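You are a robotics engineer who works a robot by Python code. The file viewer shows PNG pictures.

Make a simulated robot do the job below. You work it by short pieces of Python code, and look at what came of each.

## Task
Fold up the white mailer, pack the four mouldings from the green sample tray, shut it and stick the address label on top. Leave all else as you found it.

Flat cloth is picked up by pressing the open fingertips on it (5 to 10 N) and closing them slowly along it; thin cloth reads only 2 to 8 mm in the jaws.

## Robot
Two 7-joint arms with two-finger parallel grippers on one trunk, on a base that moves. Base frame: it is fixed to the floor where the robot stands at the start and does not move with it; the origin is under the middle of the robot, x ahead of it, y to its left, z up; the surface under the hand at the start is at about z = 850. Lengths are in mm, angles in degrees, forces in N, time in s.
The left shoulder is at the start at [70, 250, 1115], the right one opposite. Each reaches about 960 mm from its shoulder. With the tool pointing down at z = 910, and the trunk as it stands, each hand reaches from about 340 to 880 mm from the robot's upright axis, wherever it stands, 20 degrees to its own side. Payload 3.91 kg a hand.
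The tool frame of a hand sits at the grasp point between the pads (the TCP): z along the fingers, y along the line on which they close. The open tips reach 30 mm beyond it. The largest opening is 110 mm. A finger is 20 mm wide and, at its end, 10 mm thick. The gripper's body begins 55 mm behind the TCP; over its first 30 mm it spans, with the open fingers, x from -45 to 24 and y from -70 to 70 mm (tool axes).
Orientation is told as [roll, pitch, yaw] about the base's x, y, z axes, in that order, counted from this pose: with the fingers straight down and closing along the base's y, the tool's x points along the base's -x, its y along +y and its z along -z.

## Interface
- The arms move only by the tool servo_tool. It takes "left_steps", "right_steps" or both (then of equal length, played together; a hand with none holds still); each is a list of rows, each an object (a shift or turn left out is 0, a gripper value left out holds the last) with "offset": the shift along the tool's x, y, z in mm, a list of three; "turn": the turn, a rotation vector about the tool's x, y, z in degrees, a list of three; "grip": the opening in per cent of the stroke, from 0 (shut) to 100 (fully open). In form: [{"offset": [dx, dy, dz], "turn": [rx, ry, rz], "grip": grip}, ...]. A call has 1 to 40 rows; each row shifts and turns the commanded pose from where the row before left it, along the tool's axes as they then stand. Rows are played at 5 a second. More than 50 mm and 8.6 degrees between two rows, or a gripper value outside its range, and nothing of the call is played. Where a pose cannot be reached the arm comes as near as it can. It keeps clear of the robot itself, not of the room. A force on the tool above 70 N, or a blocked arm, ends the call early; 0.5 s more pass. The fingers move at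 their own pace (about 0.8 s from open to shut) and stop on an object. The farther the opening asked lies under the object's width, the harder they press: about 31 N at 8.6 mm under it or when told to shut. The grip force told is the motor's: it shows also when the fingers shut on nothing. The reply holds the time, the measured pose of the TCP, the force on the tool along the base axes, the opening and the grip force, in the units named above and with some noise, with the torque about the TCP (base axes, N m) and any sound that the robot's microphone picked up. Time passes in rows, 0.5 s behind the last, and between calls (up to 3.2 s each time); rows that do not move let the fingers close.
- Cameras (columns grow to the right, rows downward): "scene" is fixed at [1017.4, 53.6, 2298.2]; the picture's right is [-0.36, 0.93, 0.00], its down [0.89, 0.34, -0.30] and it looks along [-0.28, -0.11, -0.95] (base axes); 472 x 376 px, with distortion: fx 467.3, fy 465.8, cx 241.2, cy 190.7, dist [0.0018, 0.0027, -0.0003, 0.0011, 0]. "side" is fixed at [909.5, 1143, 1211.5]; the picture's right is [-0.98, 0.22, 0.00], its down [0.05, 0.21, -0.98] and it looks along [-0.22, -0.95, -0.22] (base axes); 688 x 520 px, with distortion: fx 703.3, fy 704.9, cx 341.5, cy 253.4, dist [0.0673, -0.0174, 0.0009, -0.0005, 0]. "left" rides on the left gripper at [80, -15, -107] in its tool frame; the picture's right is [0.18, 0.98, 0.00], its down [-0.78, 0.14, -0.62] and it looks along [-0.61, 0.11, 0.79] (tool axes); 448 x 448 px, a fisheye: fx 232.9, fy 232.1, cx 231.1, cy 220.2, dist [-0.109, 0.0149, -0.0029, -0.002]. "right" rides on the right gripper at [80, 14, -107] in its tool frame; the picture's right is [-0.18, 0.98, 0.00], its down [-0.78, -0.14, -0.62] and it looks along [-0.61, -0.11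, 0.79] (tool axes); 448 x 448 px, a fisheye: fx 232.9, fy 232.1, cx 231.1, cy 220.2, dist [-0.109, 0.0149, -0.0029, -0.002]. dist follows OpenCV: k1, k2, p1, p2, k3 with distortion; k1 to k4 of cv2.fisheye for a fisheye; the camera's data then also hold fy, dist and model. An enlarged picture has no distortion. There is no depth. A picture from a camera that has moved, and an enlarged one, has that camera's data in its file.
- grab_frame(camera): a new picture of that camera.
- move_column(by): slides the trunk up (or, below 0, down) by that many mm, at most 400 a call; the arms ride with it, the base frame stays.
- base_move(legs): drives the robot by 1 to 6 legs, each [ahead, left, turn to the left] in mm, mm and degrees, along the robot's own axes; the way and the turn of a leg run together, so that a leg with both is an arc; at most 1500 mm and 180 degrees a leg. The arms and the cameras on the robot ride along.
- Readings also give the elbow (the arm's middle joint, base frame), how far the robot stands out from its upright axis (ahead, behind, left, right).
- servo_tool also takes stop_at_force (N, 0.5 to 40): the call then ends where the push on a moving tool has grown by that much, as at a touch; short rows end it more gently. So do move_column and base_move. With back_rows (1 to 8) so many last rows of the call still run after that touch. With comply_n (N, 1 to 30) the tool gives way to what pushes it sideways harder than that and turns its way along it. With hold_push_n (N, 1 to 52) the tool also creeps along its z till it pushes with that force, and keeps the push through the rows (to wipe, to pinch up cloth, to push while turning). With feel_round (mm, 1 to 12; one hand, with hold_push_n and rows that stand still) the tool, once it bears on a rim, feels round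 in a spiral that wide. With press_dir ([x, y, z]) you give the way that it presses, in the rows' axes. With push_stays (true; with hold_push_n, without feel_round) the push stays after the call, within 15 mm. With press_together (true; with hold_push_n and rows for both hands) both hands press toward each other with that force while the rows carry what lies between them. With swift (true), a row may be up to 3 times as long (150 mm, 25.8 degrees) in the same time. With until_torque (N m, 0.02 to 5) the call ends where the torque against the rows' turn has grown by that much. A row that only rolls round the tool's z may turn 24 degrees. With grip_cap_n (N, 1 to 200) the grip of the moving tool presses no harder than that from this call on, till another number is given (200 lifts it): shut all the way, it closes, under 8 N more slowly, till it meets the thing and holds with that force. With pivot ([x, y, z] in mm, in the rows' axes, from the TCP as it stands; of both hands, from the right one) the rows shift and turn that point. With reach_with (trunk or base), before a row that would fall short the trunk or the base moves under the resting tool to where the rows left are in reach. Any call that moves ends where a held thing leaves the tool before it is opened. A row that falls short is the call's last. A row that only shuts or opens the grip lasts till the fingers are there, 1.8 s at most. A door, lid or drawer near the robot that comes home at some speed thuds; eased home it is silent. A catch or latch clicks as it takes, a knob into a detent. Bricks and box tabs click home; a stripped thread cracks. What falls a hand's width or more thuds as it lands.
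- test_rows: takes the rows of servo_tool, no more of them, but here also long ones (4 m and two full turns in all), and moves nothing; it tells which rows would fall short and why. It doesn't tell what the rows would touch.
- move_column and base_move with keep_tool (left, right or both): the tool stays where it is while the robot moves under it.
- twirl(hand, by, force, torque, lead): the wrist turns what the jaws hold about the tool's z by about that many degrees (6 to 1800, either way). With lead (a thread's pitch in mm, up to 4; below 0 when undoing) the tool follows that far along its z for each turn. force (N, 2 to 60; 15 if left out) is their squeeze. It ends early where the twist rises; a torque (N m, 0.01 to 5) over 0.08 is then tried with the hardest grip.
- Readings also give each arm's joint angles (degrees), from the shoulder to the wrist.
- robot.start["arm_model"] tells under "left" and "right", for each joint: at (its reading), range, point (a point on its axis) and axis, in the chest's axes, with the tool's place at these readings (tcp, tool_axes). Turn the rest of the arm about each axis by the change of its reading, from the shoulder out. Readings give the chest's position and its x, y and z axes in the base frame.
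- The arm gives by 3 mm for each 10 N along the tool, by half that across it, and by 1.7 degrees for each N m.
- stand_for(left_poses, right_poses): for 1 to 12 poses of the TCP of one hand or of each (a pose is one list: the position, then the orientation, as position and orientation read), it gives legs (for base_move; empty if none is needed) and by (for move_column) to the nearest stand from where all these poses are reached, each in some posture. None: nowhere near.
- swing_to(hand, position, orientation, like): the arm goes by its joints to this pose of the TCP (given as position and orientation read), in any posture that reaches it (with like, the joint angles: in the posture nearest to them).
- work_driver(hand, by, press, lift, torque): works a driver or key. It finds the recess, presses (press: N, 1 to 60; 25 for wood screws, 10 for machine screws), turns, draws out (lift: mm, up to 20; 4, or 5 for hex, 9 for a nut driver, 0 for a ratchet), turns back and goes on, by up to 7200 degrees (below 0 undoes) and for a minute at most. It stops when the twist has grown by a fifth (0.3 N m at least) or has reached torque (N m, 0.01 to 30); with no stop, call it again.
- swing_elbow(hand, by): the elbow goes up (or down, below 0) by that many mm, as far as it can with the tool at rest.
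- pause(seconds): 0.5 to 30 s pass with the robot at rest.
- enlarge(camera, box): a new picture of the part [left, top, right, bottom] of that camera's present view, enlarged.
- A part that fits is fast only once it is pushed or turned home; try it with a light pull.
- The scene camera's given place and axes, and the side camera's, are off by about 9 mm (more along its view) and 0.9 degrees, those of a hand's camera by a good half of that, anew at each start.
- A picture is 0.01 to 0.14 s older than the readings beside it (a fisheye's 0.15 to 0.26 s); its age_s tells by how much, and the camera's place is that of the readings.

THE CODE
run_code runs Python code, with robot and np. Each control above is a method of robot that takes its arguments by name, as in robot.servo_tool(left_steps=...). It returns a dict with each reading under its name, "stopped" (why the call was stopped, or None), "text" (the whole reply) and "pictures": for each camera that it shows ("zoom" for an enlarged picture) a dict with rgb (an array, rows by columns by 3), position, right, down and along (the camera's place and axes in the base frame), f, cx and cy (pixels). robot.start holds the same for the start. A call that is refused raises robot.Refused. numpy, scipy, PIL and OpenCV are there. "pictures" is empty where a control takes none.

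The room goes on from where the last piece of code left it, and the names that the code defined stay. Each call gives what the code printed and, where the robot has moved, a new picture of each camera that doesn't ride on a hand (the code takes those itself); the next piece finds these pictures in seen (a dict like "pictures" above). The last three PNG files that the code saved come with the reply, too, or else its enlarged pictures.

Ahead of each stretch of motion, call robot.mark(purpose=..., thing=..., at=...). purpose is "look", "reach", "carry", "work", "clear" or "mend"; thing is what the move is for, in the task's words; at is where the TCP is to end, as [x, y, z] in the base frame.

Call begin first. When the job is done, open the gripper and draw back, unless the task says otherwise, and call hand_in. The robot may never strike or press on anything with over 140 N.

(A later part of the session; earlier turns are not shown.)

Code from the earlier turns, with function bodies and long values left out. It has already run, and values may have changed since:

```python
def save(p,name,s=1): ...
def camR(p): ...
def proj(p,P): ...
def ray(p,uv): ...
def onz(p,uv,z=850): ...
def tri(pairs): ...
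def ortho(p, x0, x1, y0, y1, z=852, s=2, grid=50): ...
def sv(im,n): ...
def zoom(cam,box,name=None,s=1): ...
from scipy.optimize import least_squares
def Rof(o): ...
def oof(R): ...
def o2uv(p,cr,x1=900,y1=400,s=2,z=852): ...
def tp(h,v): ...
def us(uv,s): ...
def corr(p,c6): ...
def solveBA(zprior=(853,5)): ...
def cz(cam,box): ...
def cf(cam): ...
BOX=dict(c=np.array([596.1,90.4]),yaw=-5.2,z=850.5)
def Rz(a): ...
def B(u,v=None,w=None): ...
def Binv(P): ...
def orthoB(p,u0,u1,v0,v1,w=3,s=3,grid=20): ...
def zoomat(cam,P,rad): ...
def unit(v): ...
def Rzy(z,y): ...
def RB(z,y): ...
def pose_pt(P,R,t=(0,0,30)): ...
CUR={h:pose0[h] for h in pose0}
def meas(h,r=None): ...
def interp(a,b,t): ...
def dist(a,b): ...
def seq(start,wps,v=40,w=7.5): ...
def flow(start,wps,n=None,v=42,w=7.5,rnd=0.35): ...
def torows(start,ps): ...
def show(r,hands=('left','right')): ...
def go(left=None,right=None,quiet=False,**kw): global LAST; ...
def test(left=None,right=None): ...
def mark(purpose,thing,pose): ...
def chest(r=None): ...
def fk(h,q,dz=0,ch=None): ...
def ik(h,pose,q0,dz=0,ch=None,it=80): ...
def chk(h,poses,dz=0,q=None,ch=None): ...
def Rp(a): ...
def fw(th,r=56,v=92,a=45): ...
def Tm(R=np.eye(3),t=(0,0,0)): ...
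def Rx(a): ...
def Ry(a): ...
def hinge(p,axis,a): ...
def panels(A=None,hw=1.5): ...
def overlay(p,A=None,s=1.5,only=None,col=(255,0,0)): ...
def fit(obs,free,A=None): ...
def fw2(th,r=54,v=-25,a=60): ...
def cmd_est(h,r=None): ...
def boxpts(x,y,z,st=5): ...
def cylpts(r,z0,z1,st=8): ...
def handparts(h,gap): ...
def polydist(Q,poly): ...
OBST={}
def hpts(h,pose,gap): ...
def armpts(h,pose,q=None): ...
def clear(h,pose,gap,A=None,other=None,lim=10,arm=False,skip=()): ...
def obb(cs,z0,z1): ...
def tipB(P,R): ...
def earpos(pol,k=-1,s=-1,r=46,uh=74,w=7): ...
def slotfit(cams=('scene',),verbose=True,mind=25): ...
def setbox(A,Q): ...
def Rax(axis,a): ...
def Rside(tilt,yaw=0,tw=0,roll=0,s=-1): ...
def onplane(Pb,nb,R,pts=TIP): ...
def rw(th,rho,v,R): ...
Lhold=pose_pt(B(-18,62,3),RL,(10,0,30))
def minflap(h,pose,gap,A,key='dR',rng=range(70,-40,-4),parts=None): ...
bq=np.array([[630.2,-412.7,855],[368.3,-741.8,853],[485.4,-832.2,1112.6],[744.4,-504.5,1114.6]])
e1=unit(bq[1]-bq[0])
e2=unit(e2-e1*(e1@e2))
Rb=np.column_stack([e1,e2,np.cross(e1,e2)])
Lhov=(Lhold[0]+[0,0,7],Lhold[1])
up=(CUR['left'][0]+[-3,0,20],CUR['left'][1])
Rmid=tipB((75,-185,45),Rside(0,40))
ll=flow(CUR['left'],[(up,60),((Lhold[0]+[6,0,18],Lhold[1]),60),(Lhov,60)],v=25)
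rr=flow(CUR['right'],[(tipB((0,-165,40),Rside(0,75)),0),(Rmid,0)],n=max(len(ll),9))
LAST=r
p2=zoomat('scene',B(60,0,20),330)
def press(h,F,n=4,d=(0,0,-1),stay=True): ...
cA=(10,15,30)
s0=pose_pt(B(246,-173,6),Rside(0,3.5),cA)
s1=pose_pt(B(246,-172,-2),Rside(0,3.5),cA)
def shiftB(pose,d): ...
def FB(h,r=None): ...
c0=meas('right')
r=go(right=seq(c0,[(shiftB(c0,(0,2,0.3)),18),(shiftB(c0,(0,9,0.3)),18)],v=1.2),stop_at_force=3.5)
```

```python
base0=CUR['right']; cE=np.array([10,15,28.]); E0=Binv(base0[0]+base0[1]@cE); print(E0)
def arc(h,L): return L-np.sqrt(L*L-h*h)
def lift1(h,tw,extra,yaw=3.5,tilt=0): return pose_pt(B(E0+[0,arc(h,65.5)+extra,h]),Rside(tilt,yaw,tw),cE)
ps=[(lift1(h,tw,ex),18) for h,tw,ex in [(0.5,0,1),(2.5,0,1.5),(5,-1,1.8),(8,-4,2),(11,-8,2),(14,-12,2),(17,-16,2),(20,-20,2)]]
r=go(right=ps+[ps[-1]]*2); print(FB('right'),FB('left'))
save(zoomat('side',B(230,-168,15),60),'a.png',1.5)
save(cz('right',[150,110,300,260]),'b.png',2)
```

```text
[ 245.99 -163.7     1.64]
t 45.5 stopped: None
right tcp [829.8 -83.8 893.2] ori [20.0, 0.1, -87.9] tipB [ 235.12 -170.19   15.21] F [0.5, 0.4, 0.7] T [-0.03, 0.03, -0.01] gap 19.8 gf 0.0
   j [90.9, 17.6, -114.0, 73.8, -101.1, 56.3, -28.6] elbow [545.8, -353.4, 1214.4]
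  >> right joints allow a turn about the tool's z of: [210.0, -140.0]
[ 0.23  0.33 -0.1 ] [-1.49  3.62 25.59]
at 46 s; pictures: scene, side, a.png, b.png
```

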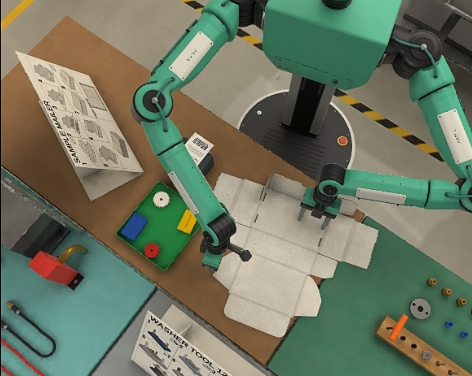

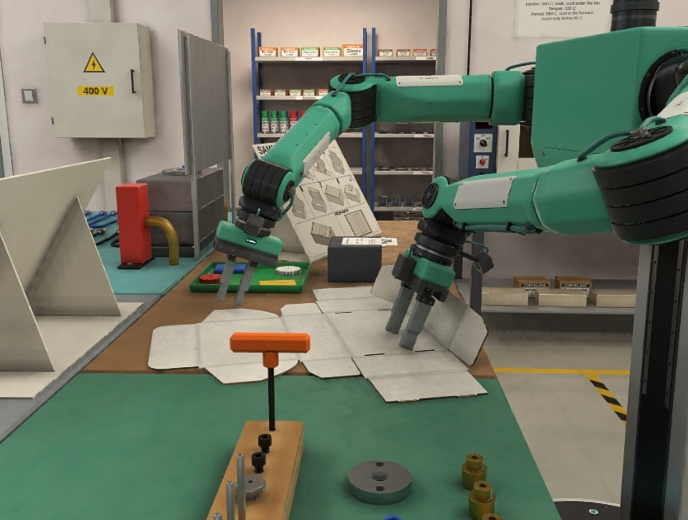

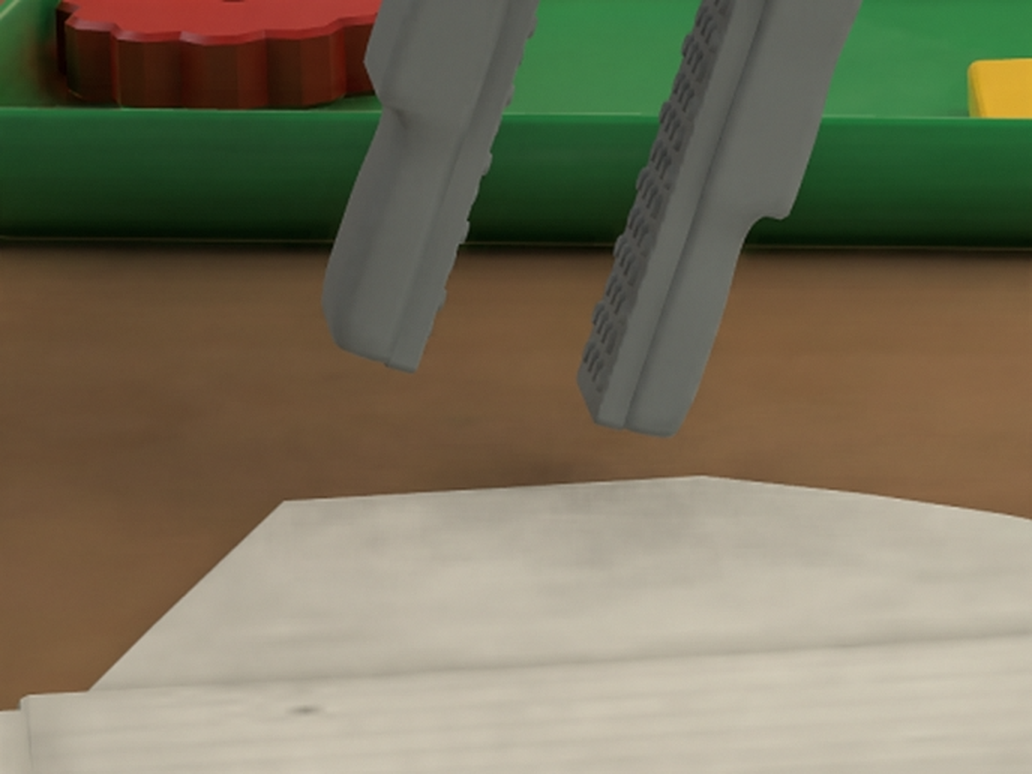

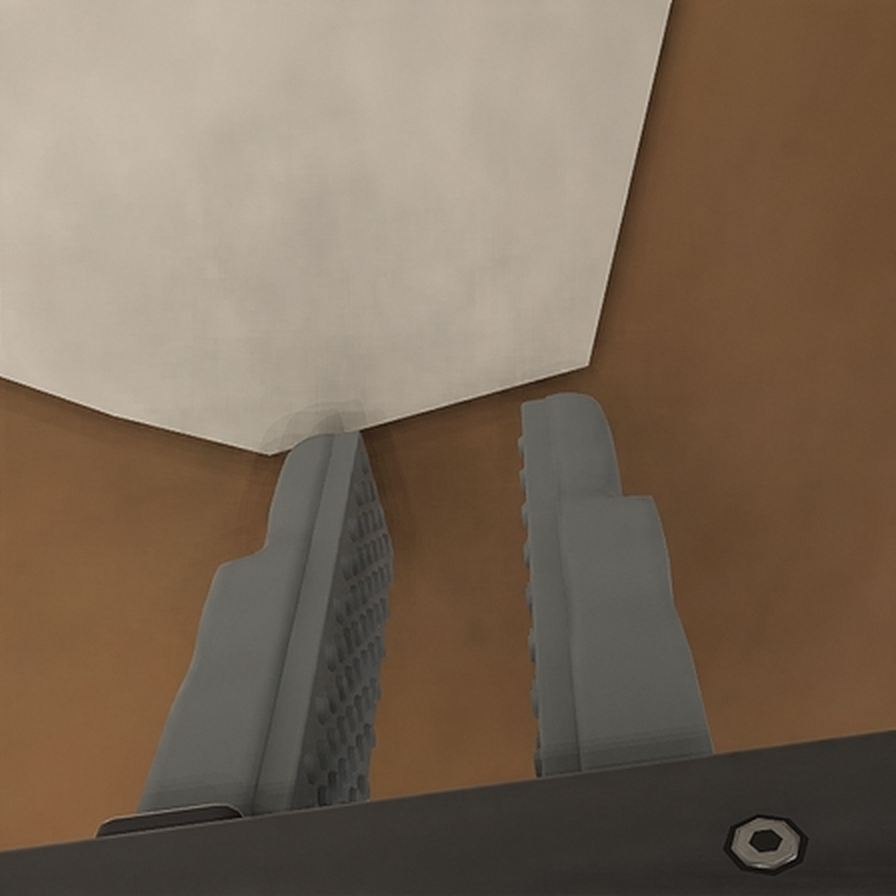

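```python
def autofit(A=None,use=('iR','iL','oL','oR','dL','dR','tuck','eRL','eRR'),cam='scene',p=None,free=('x','y','yaw'),verbose=True,rng=7,hw=3.0):
    """refit the box pose from the white outline in one picture"""
    from scipy.ndimage import map_coordinates
    p=p or zoomat(cam,B(70,0,10),345)
    im=p['rgb'].astype(float); wh=im.min(2)
    for it in range(3):
        P=panels(A,hw=hw); pts=[];nrm=[];off=[]
        for n in use:
            poly=P[n]; c=poly.mean(0)
            for i in range(len(poly)):
                a,b=poly[i],poly[(i+1)%len(poly)]; L=np.linalg.norm(b-a)
                if L<25: continue
                d=(b-a)/L; o=(a-c)-d*((a-c)@d); o=unit(o)
                for t in np.arange(6,L-5,6):
                    q=a+d*t; ss=np.arange(-rng,rng+.01,.25); uv=proj(p,B(q+ss[:,None]*o))
                    if uv.min()<0 or uv[:,0].max()>im.shape[1]-1 or uv[:,1].max()>im.shape[0]-1: continue
                    g=map_coordinates(wh,[uv[:,1],uv[:,0]],order=1)
                    if g[:6].min()>135 and g[-6:].max()<105:
                        th=(g[:6].mean()+g[-6:].mean())/2; k=np.argmax(g<th)
                        pts.append(q);nrm.append(o);off.append(ss[k-1]+.25*(g[k-1]-th)/(g[k-1]-g[k]))
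        pts=np.array(pts);nrm=np.array(nrm);off=np.array(off)
        J=np.stack([nrm[:,0],nrm[:,1],np.radians(1)*(-pts[:,1]*nrm[:,0]+pts[:,0]*nrm[:,1]),np.ones(len(off))],1)
        x=least_squares(lambda x:J@x-off,np.zeros(4),loss='soft_l1',f_scale=.4).x
        BOX.update(c=B(x[0],x[1],0)[:2],yaw=BOX['yaw']+x[2])
    if verbose: print(BOX,'n',len(off),'bias %.2f rms %.2f'%(x[3],np.median(np.abs(J@x-off))))
    return p
p2=autofit()
sv(overlay(p2,None,2.5),'b.png')
pr=cz('right',[150,110,300,260]); print(Binv(onz(pr,us((270,455),2),852.3)),Binv(onz(pr,us((588,365),2),852.3)))
```

```text
{'c': array([608.61,  91.64]), 'yaw': np.float64(-0.7478076902879879), 'z': 849.8} n 169 bias -0.19 rms 0.35
[ 211.39 -164.23    2.5 ] [ 259.33 -164.15    2.5 ]
at 46 s; pictures: b.png
```

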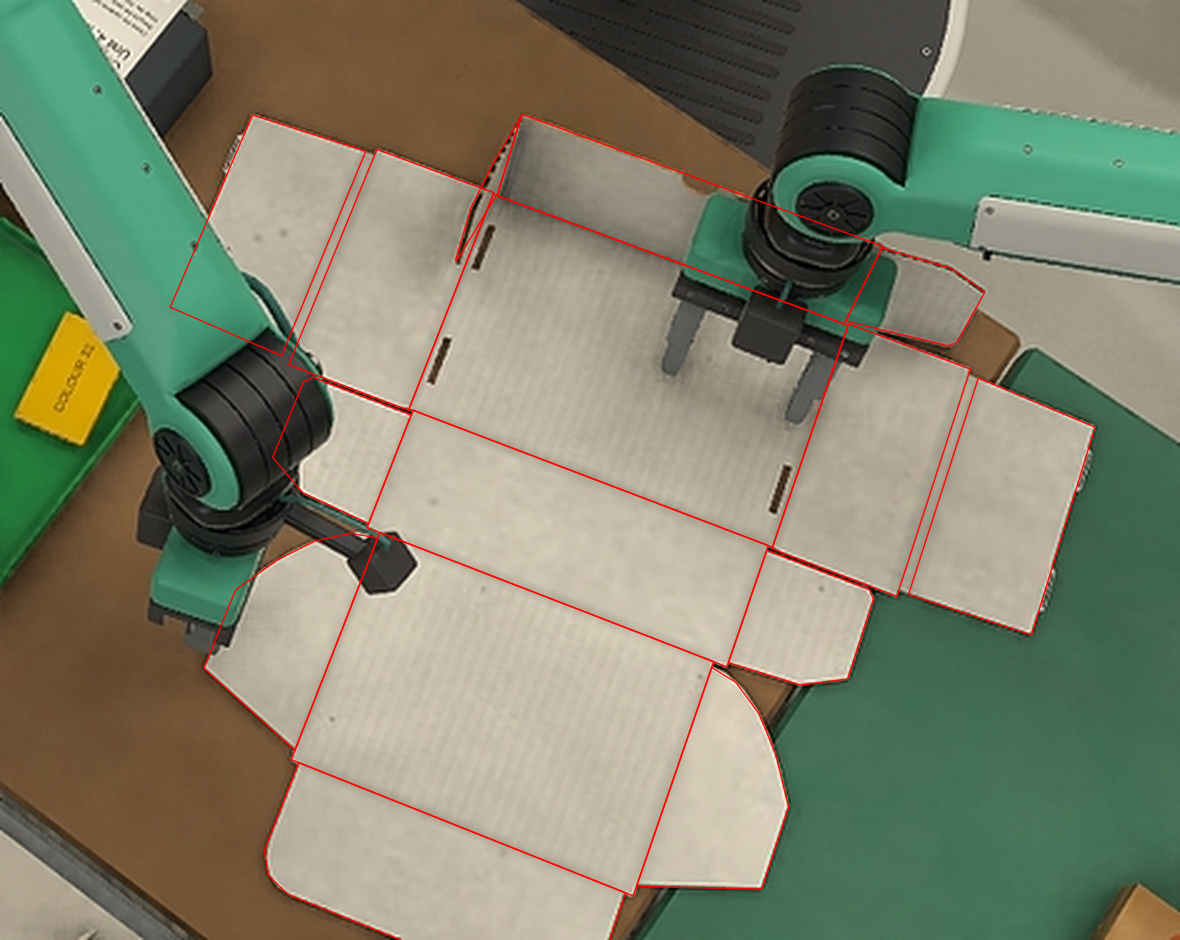

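```python
print(LAST['left_wrist_torque'],LAST['left_orientation'])
mark('mend','lid flap slipped: take its edge again',tipB((233,-182,0),Rside(0)))
CUR['right']=meas('right')
s0=tipB((233,-183,4),Rside(0,0.5))
r=go(right=flow(CUR['right'],[(tipB((233,-184,12),Rside(0,1,-8)),18),(s0,18)],v=10,w=6),quiet=True)
CUR['left']=cmd_est('left'); press('left',40,n=3)
CUR['right']=meas('right')
r=go(right=seq(CUR['right'],[(tipB((233,-181.5,-3),Rside(0,0.5)),18)],v=1.5),stop_at_force=2.5)
c0=meas('right'); CUR['right']=c0
r=go(right=seq(c0,[(shiftB(c0,(0,2,0.3)),18),(shiftB(c0,(0,18,0.3)),18)],v=2),stop_at_force=6)
print(FB('right'),FB('left'),r['left_wrist_torque'],r['left_orientation'])
save(cz('right',[150,110,300,260]),'b.png',2)
```

```text
[0.15, -0.02, 0.22] [-0.1, -21.8, -1.5]
t 48.1 stopped: None
left tcp [586.7 155.  883.8] ori [0.0, -22.1, -1.5] tipB [-11.45  62.92   6.2 ] F [-1.7, 5.5, 40.5] T [0.17, -0.03, 0.21] gap 66.2 gf 0.1
   j [73.2, 44.2, -97.7, 123.7, -133.4, 78.1, -95.3] elbow [447.4, 513.9, 1124.6]
  >> left joints allow a turn about the tool's z of: [100.0, -310.0]
t 49.6 stopped: stopped in row 5 (right hand): the force on the tool changed by as much as was asked; the commanded pose now lies on the row's line, as far along as the tool got
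right tcp [839.7 -93.4 880.2] ori [-0.2, 0.2, -90.3] tipB [ 233.38 -181.9     0.4 ] F [0.7, -0.7, 0.1] T [0.01, -0.01, -0.01] gap 19.8 gf 0.1
   j [85.6, 10.7, -108.0, 51.2, -81.2, 72.6, -50.0] elbow [554.0, -308.0, 1176.2]
  >> right joints allow a turn about the tool's z of: [220.0, -120.0]
  >> stopped in row 5 (right hand): the force on the tool changed by as much as was asked; the commanded pose now lies on the row's line, as far along as the tool got
t 51.7 stopped: stopped in row 8 (right hand): the force on the tool changed by as much as was asked; the commanded pose now lies on the row's line, as far along as the tool got
right tcp [839.8 -85.5 879.7] ori [-0.2, -0.2, -90.5] tipB [ 233.38 -174.21   -0.1 ] F [-0.2, -1.0, -0.4] T [-0.02, -0.01, -0.01] gap 19.8 gf 0.0
   j [85.6, 9.8, -108.0, 50.6, -81.3, 73.0, -49.4] elbow [557.8, -299.1, 1175.4]
  >> right joints allow a turn about the tool's z of: [220.0, -120.0]
  >> stopped in row 8 (right hand): the force on the tool changed by as much as was asked; the commanded pose now lies on the row's line, as far along as the tool got
[-0.19 -1.   -0.4 ] [-2.07  5.17 41.  ] [0.19, -0.02, 0.26] [0.0, -22.1, -1.3]
at 52 s; pictures: scene, side, b.png
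```

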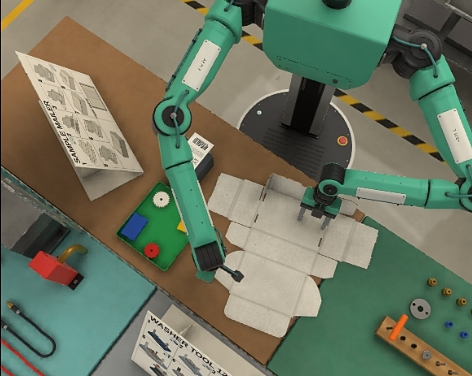

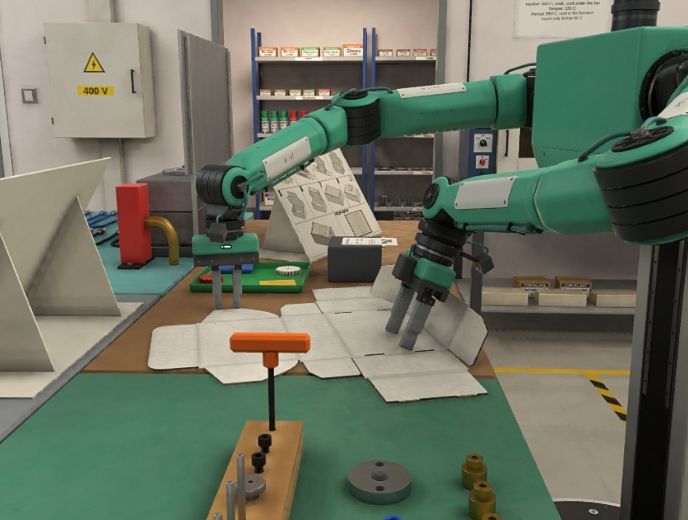

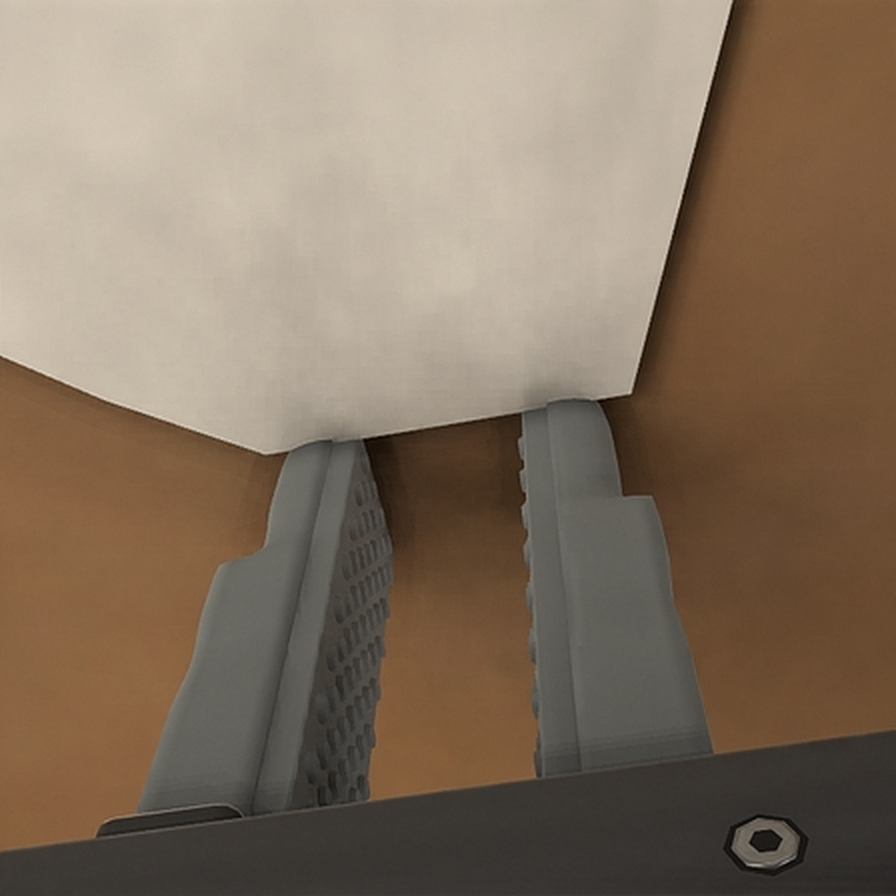

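```python
c0=meas('right'); CUR['right']=c0
ps=[(shiftB(c0,d),18) for d in [(0,1.5,-0.6),(0,2,-0.6),(0,2,-0.6),(0,2,-0.6),(0,2,1),(0,2.2,3),(0,2.5,6),(0,3,9),(0,3.3,11)]]
mark('work','lift the lid by its flap edge',ps[-1][0])
r=go(right=ps,hold_push_n=5,press_dir=[1,0,0],push_stays=True)
print(FB('right'),FB('left'),r['left_wrist_torque'],r['left_orientation'],[k for k in r if 'press' in k])
save(zoomat('side',B(230,-168,15),60),'a.png',1.5)
save(cz('right',[150,110,300,260]),'b.png',2)
```

```text
t 53.8 stopped: None
right tcp [839.3 -82.3 891. ] ori [-0.2, -0.2, -90.5] tipB [ 232.84 -171.02   11.2 ] F [-0.4, -0.1, -0.2] T [0.0, -0.01, 0.03] gap 19.8 gf 0.0
   j [86.4, 9.7, -107.7, 50.9, -81.1, 73.7, -49.1] elbow [554.9, -299.8, 1183.6]
  >> right joints allow a turn about the tool's z of: [220.0, -120.0]
[-0.4  -0.11 -0.2 ] [-1.85  3.98 42.4 ] [0.21, -0.02, 0.27] [0.0, -22.1, -1.3] ['left_still pressing with', 'right_still pressing with']
at 54 s; pictures: scene, side, a.png, b.png
```

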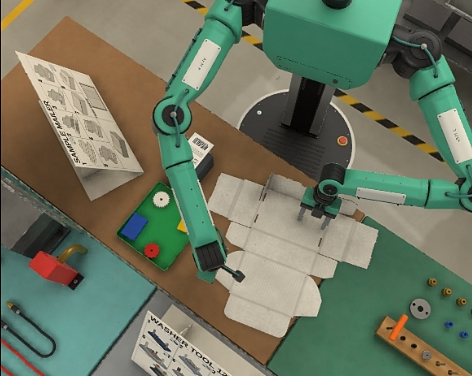

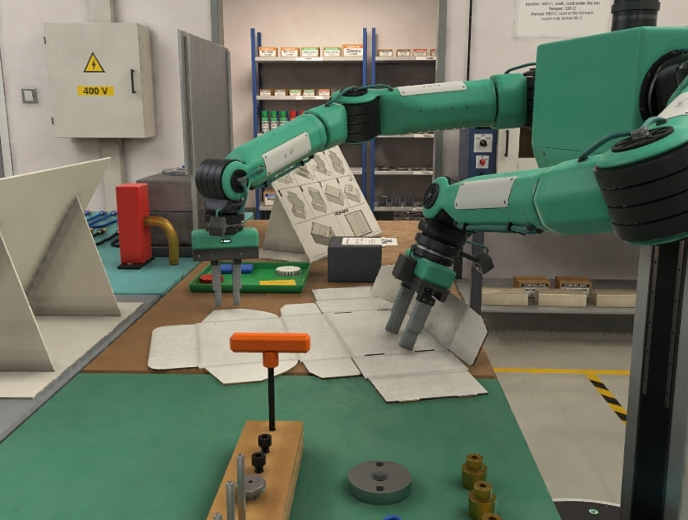

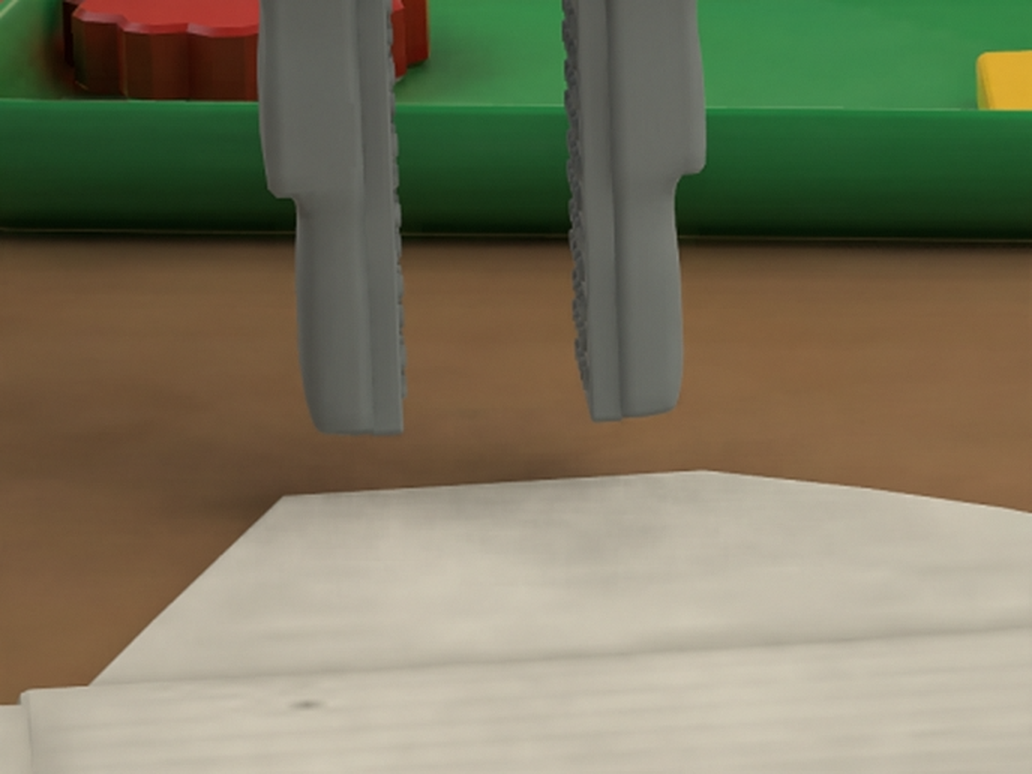

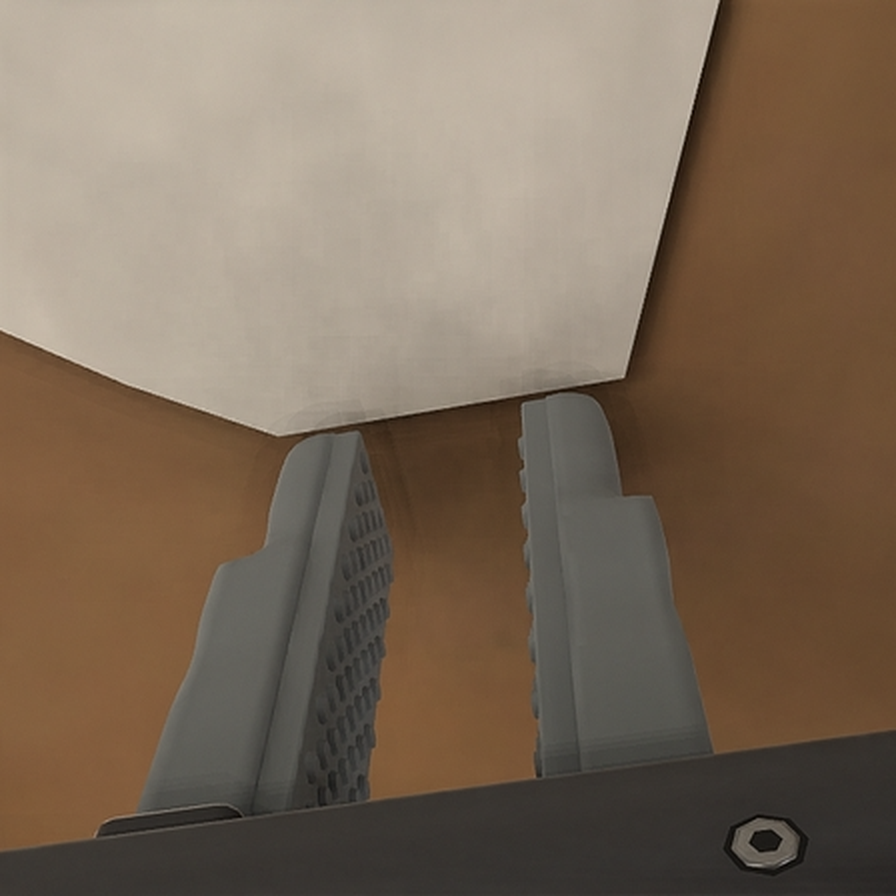

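```python
print(r['text'])
p2=autofit()
save(zoomat('side',B(232,168,0),35),'a.png',1.5)
save(zoomat('side',B(0,268,0),50),'b.png',1.5)
save(zoomat('side',B(-75,225,0),50),'c.png',1.5)
```

```text
time: 53.8
left_position: [586.8, 154.9, 883.8]
left_orientation: [0.0, -22.1, -1.3]
left_contact_force: [-1.8, 4.0, 42.4]
left_still pressing with: 40
left_wrist_torque: [0.21, -0.02, 0.27]
left_finger_gap: 66.2
left_gripper_force: 0.3
left_joint angles: [73.2, 44.1, -97.6, 123.7, -133.4, 78.2, -95.2]
left_elbow: [447.4, 513.9, 1124.6]
right_position: [839.3, -82.3, 891.0]
right_orientation: [-0.2, -0.2, -90.5]
right_contact_force: [-0.4, -0.1, -0.2]
right_still pressing with: 5
right_wrist_torque: [0.0, -0.01, 0.03]
right_finger_gap: 19.8
right_gripper_force: 0.0
right_joint angles: [86.4, 9.7, -107.7, 50.9, -81.1, 73.7, -49.1]
right_elbow: [554.9, -299.8, 1183.6]
right joints allow a turn about the tool's z of: [220.0, -120.0]
trunk travel left (down, up): [-650.0, 290.0]
robot x, y, heading: [89.7, 0.2, 0.0]
stands out: [807.0, 290.0, 588.0, 383.0]
chest position: [90.6, 0.7, 1215.4]
chest axes: [[1.0, 0.0004, -0.0011], [-0.0004, 1.0, -0.0004], [0.0011, 0.0004, 1.0]]
{'c': array([609.02,  91.44]), 'yaw': np.float64(-0.5475814260157674), 'z': 849.8} n 185 bias -0.12 rms 0.34
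at 54 s; pictures: a.png, b.png, c.png
```

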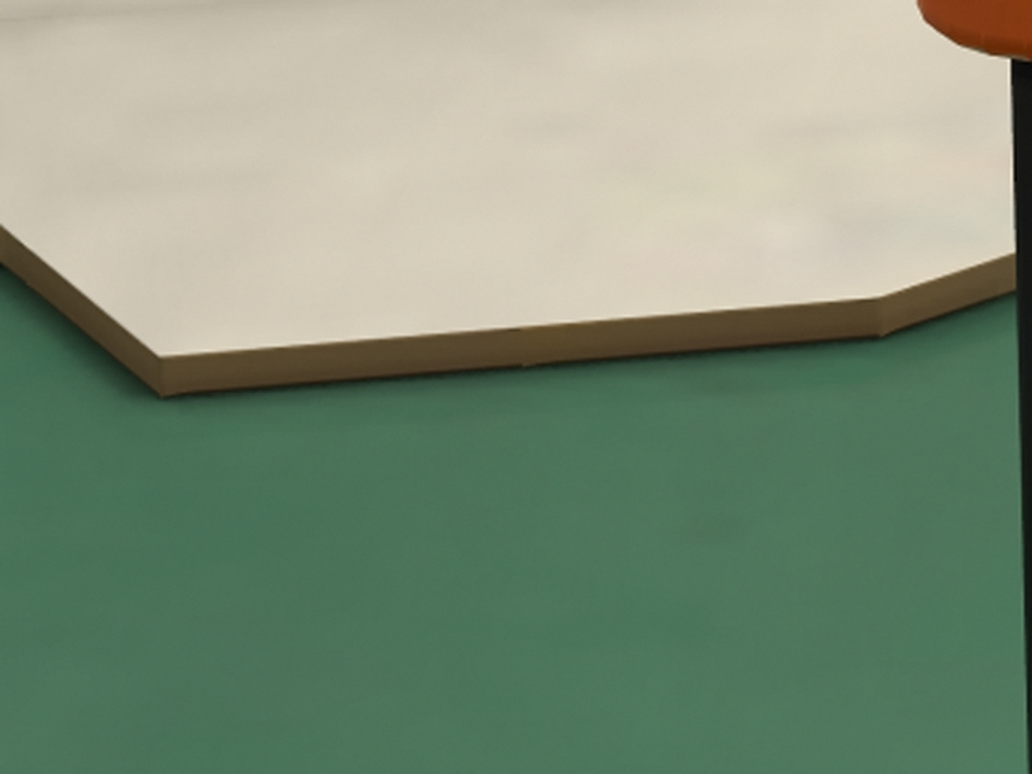

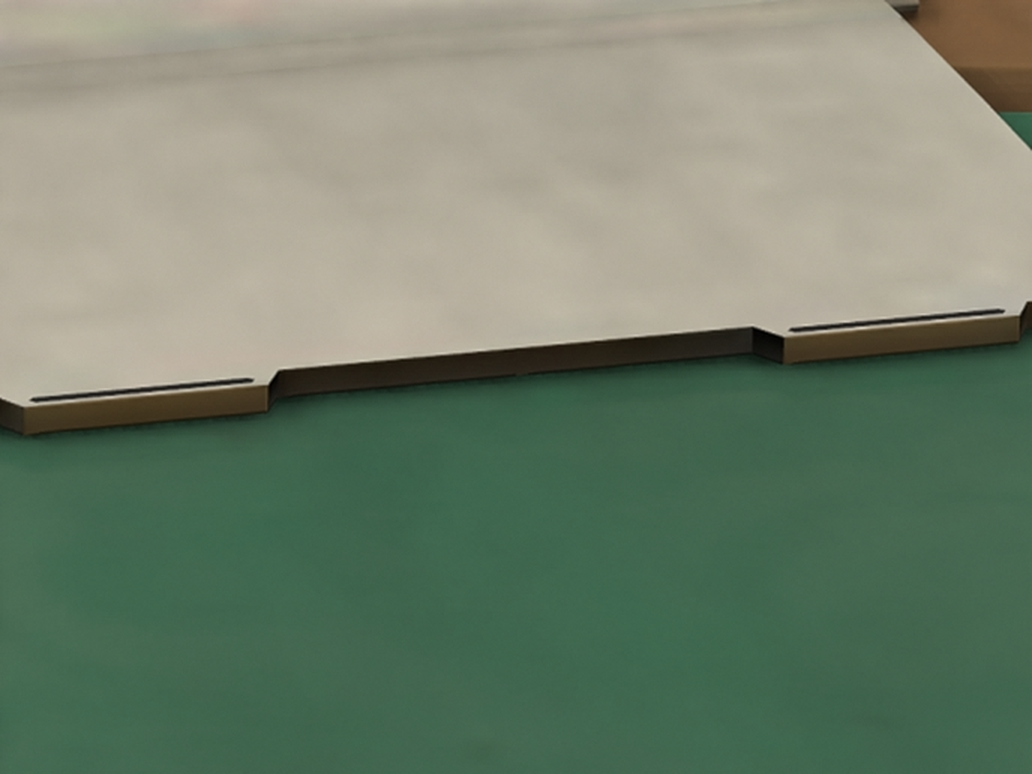

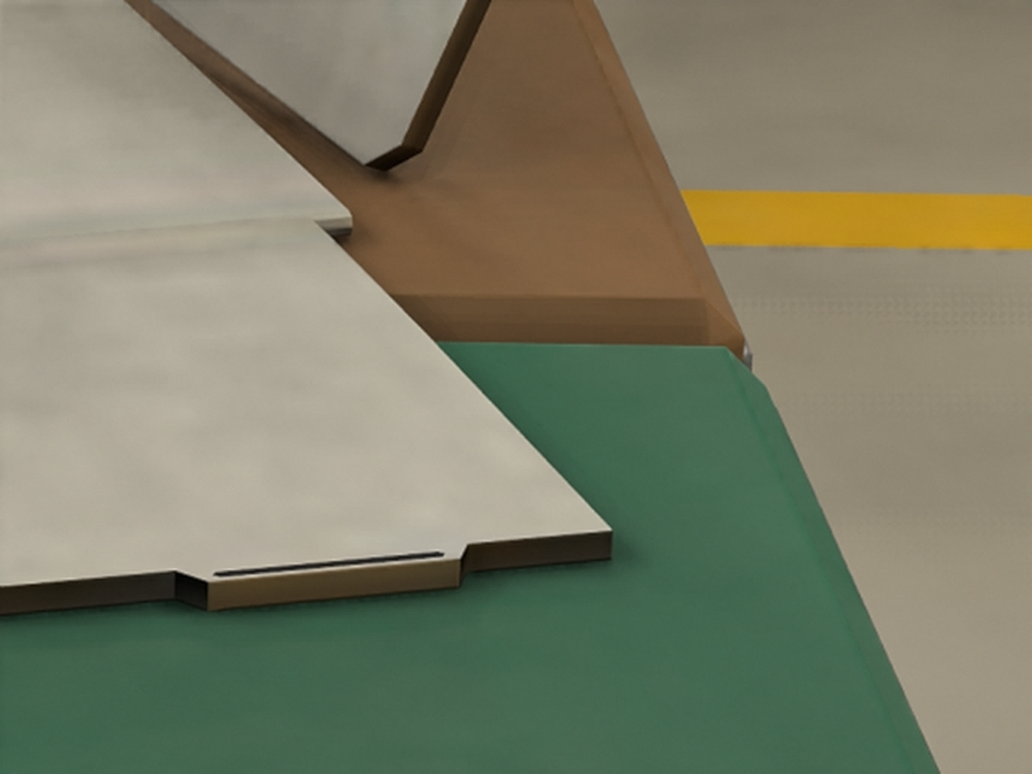

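```python
CUR['right']=meas('right')
mark('mend','lid flap slipped: take its edge again',tipB((233,-175,0),Rside(0)))
R_=Rside(0,0)
ps=seq(CUR['right'],[(tipB((233,-180,6),R_),None),(tipB((233,-180,1.5),R_),None),(tipB((233,-179,-0.8),R_),None)],v=6)
r=go(right=ps+[ps[-1]]*2); print(FB('right'))
ps=seq(CUR['right'],[(tipB((233,-172.5,-0.8),R_),None)],v=2.5)
r=go(right=ps+[ps[-1]]*3); print(FB('right'),FB('left'),r['left_wrist_torque'],r['left_orientation'],CUR['right'][0]-meas('right')[0])
save(zoomat('side',B(232,-168,5),40),'a.png',1.5)
save(cz('right',[180,140,270,230]),'b.png',2)
```

```text
t 55.7 stopped: None
right tcp [841.3 -90.5 880.3] ori [0.2, -0.1, -90.4] tipB [ 234.11 -179.76    0.5 ] F [-0.7, 0.2, 1.6] T [-0.05, 0.03, 0.0] gap 20.2 gf 0.7
   j [85.5, 10.4, -107.9, 50.9, -81.7, 72.5, -49.6] elbow [555.4, -303.8, 1175.9]
  >> right joints allow a turn about the tool's z of: [220.0, -120.0]
[-0.32  0.52  0.68]
t 57.0 stopped: None
right tcp [839.7 -85.5 880. ] ori [0.2, -0.2, -90.4] tipB [ 232.46 -174.83    0.2 ] F [-1.0, -4.5, 4.9] T [-0.1, 0.08, 0.01] gap 19.8 gf 0.1
   j [85.4, 9.6, -107.9, 50.2, -81.7, 72.7, -49.5] elbow [555.6, -296.2, 1175.6]
  >> right joints allow a turn about the tool's z of: [220.0, -120.0]
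[-0.88 -5.41  4.05] [-2.1   6.26 41.07] [0.19, -0.03, 0.3] [0.0, -22.1, -1.3] [ 0.66  2.22 -1.  ]
at 57 s; pictures: scene, side, a.png, b.png
```

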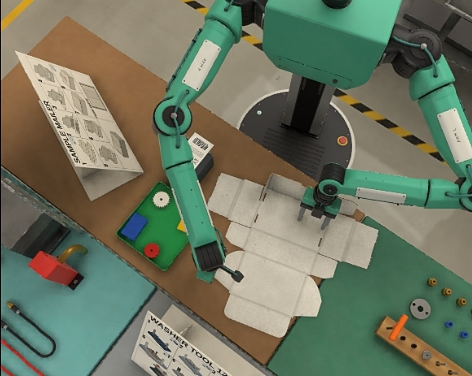

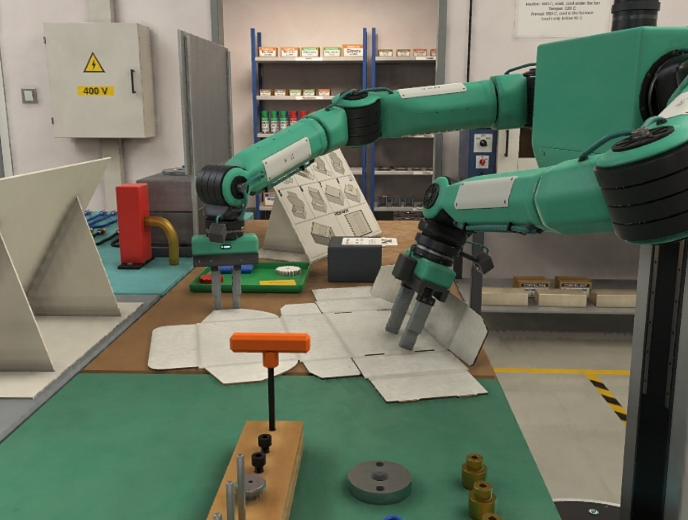

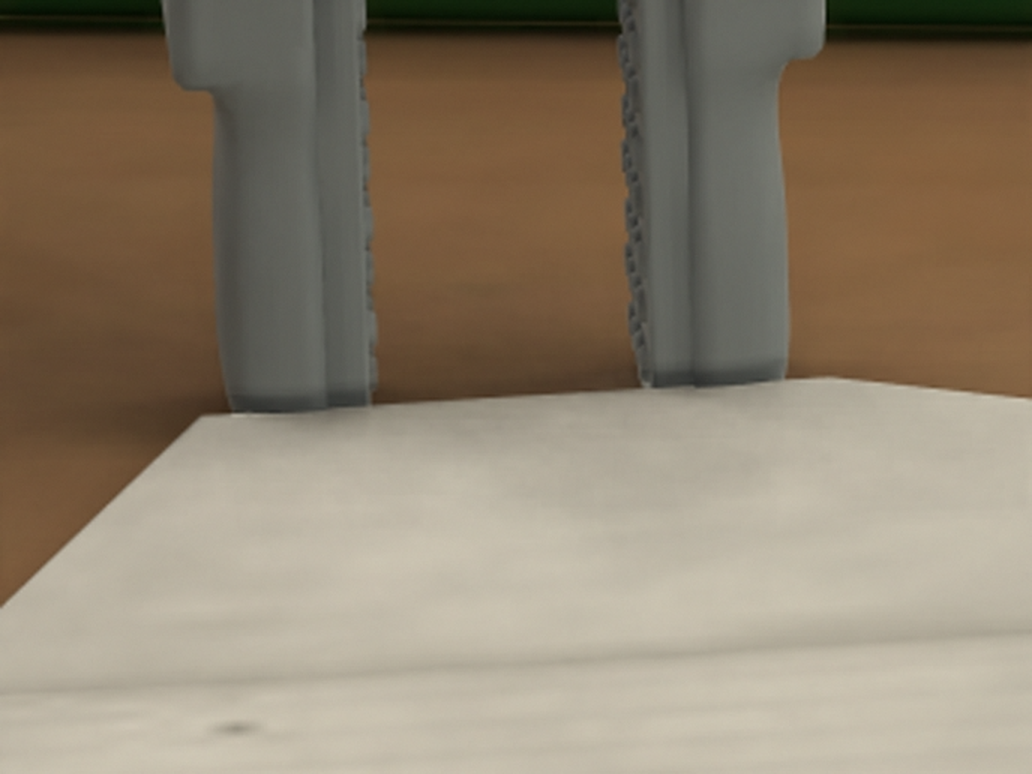

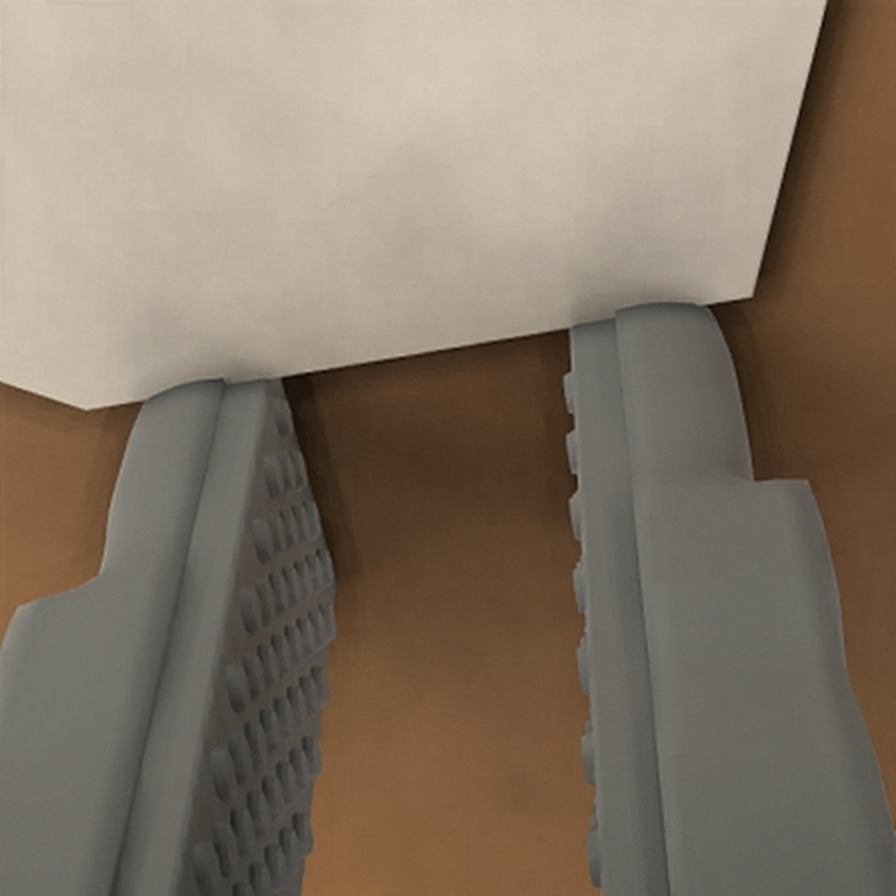

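```python
ps=seq(CUR['right'],[(tipB((233,-172.3,4),R_),None)],v=2.5)
mark('work','lift the lid by its flap edge',ps[-1][0])
r=go(right=ps+[ps[-1]]*2); print(FB('right'),FB('left'),r['left_wrist_torque'],r['left_orientation'],CUR['right'][0]-meas('right')[0])
save(zoomat('side',B(232,-168,5),40),'a.png',1.5)
save(cz('right',[180,140,270,230]),'b.png',2)
```

```text
t 57.9 stopped: None
right tcp [840.4 -86.4 881.8] ori [0.2, -0.3, -90.4] tipB [ 233.17 -175.77    2.  ] F [-0.2, -5.1, -0.5] T [-0.16, 0.04, -0.03] gap 19.8 gf 0.0
   j [85.6, 9.7, -107.9, 50.6, -81.8, 72.9, -49.2] elbow [554.9, -302.9, 1178.6]
  >> right joints allow a turn about the tool's z of: [220.0, -120.0]
[-0.32 -5.51 -0.81] [-1.87  5.94 40.72] [0.18, -0.02, 0.29] [0.0, -22.0, -1.3] [-0.03  3.32  2.  ]
at 58 s; pictures: scene, side, a.png, b.png
```

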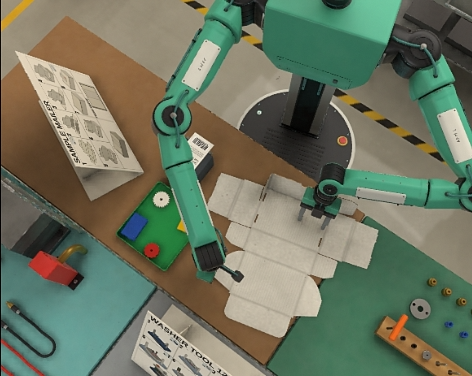

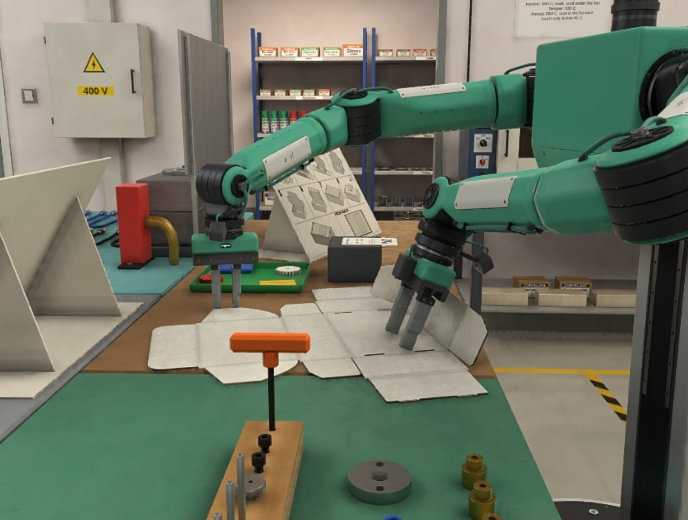

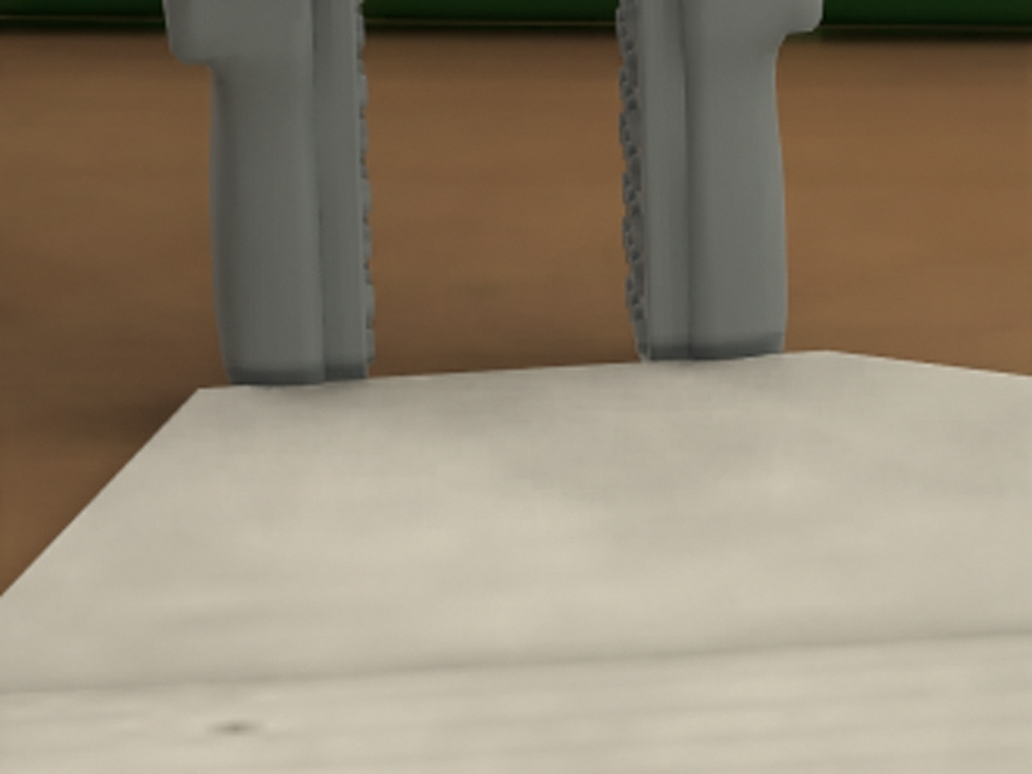

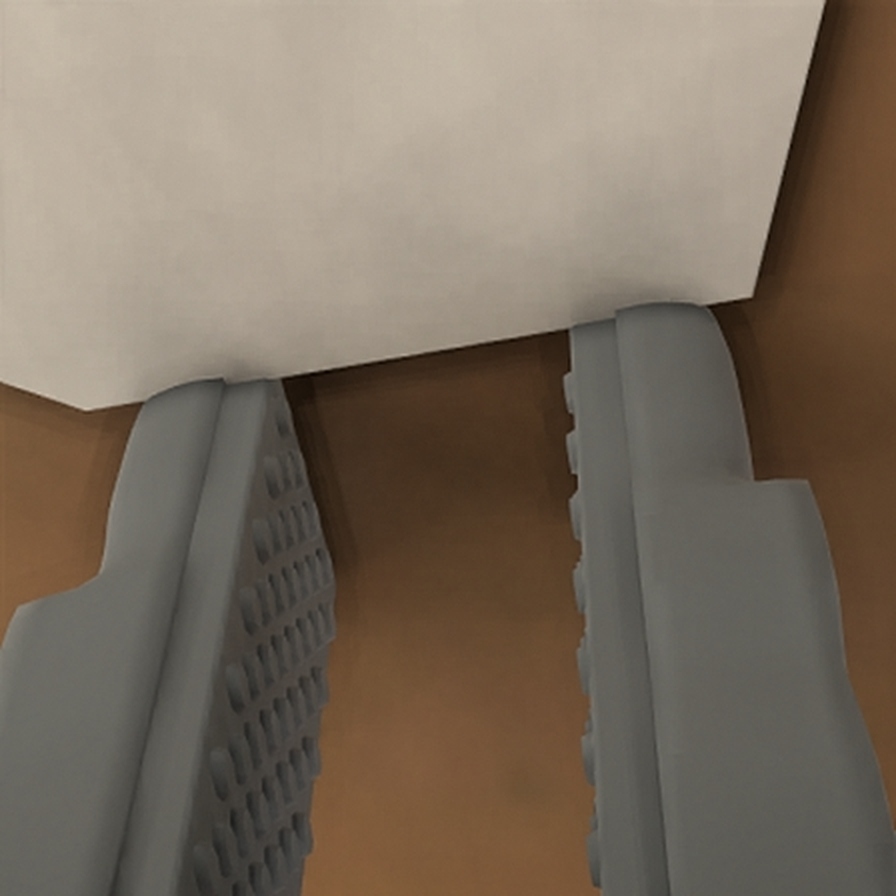

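```python
ps=[(tipB((233,-172.0+arc(h-1.5,65.5),h),R_),None) for h in (7,10,13,16,19,22,24)]
mark('work','lift the lid by its flap edge',ps[-1][0])
r=go(right=ps+[ps[-1]]*2); print(FB('right'),FB('left'),r['left_wrist_torque'],r['left_orientation'],CUR['right'][0]-meas('right')[0])
save(zoomat('side',B(232,-158,15),45),'a.png',1.5)
save(cz('right',[180,140,270,230]),'b.png',2)
```

```text
t 59.8 stopped: None
right tcp [840.5 -79.  904.2] ori [0.1, 0.2, -90.4] tipB [ 233.15 -168.11   24.4 ] F [-0.4, 0.0, -0.3] T [0.01, -0.02, 0.03] gap 19.8 gf 0.2
   j [87.2, 9.9, -107.0, 51.7, -81.1, 74.3, -48.6] elbow [556.2, -299.8, 1189.8]
  >> right joints allow a turn about the tool's z of: [220.0, -120.0]
[ 0.22 -0.1   0.21] [-1.95  5.04 41.47] [0.21, -0.02, 0.31] [0.0, -22.1, -1.3] [-0.09  0.2  -0.4 ]
at 60 s; pictures: scene, side, a.png, b.png
```

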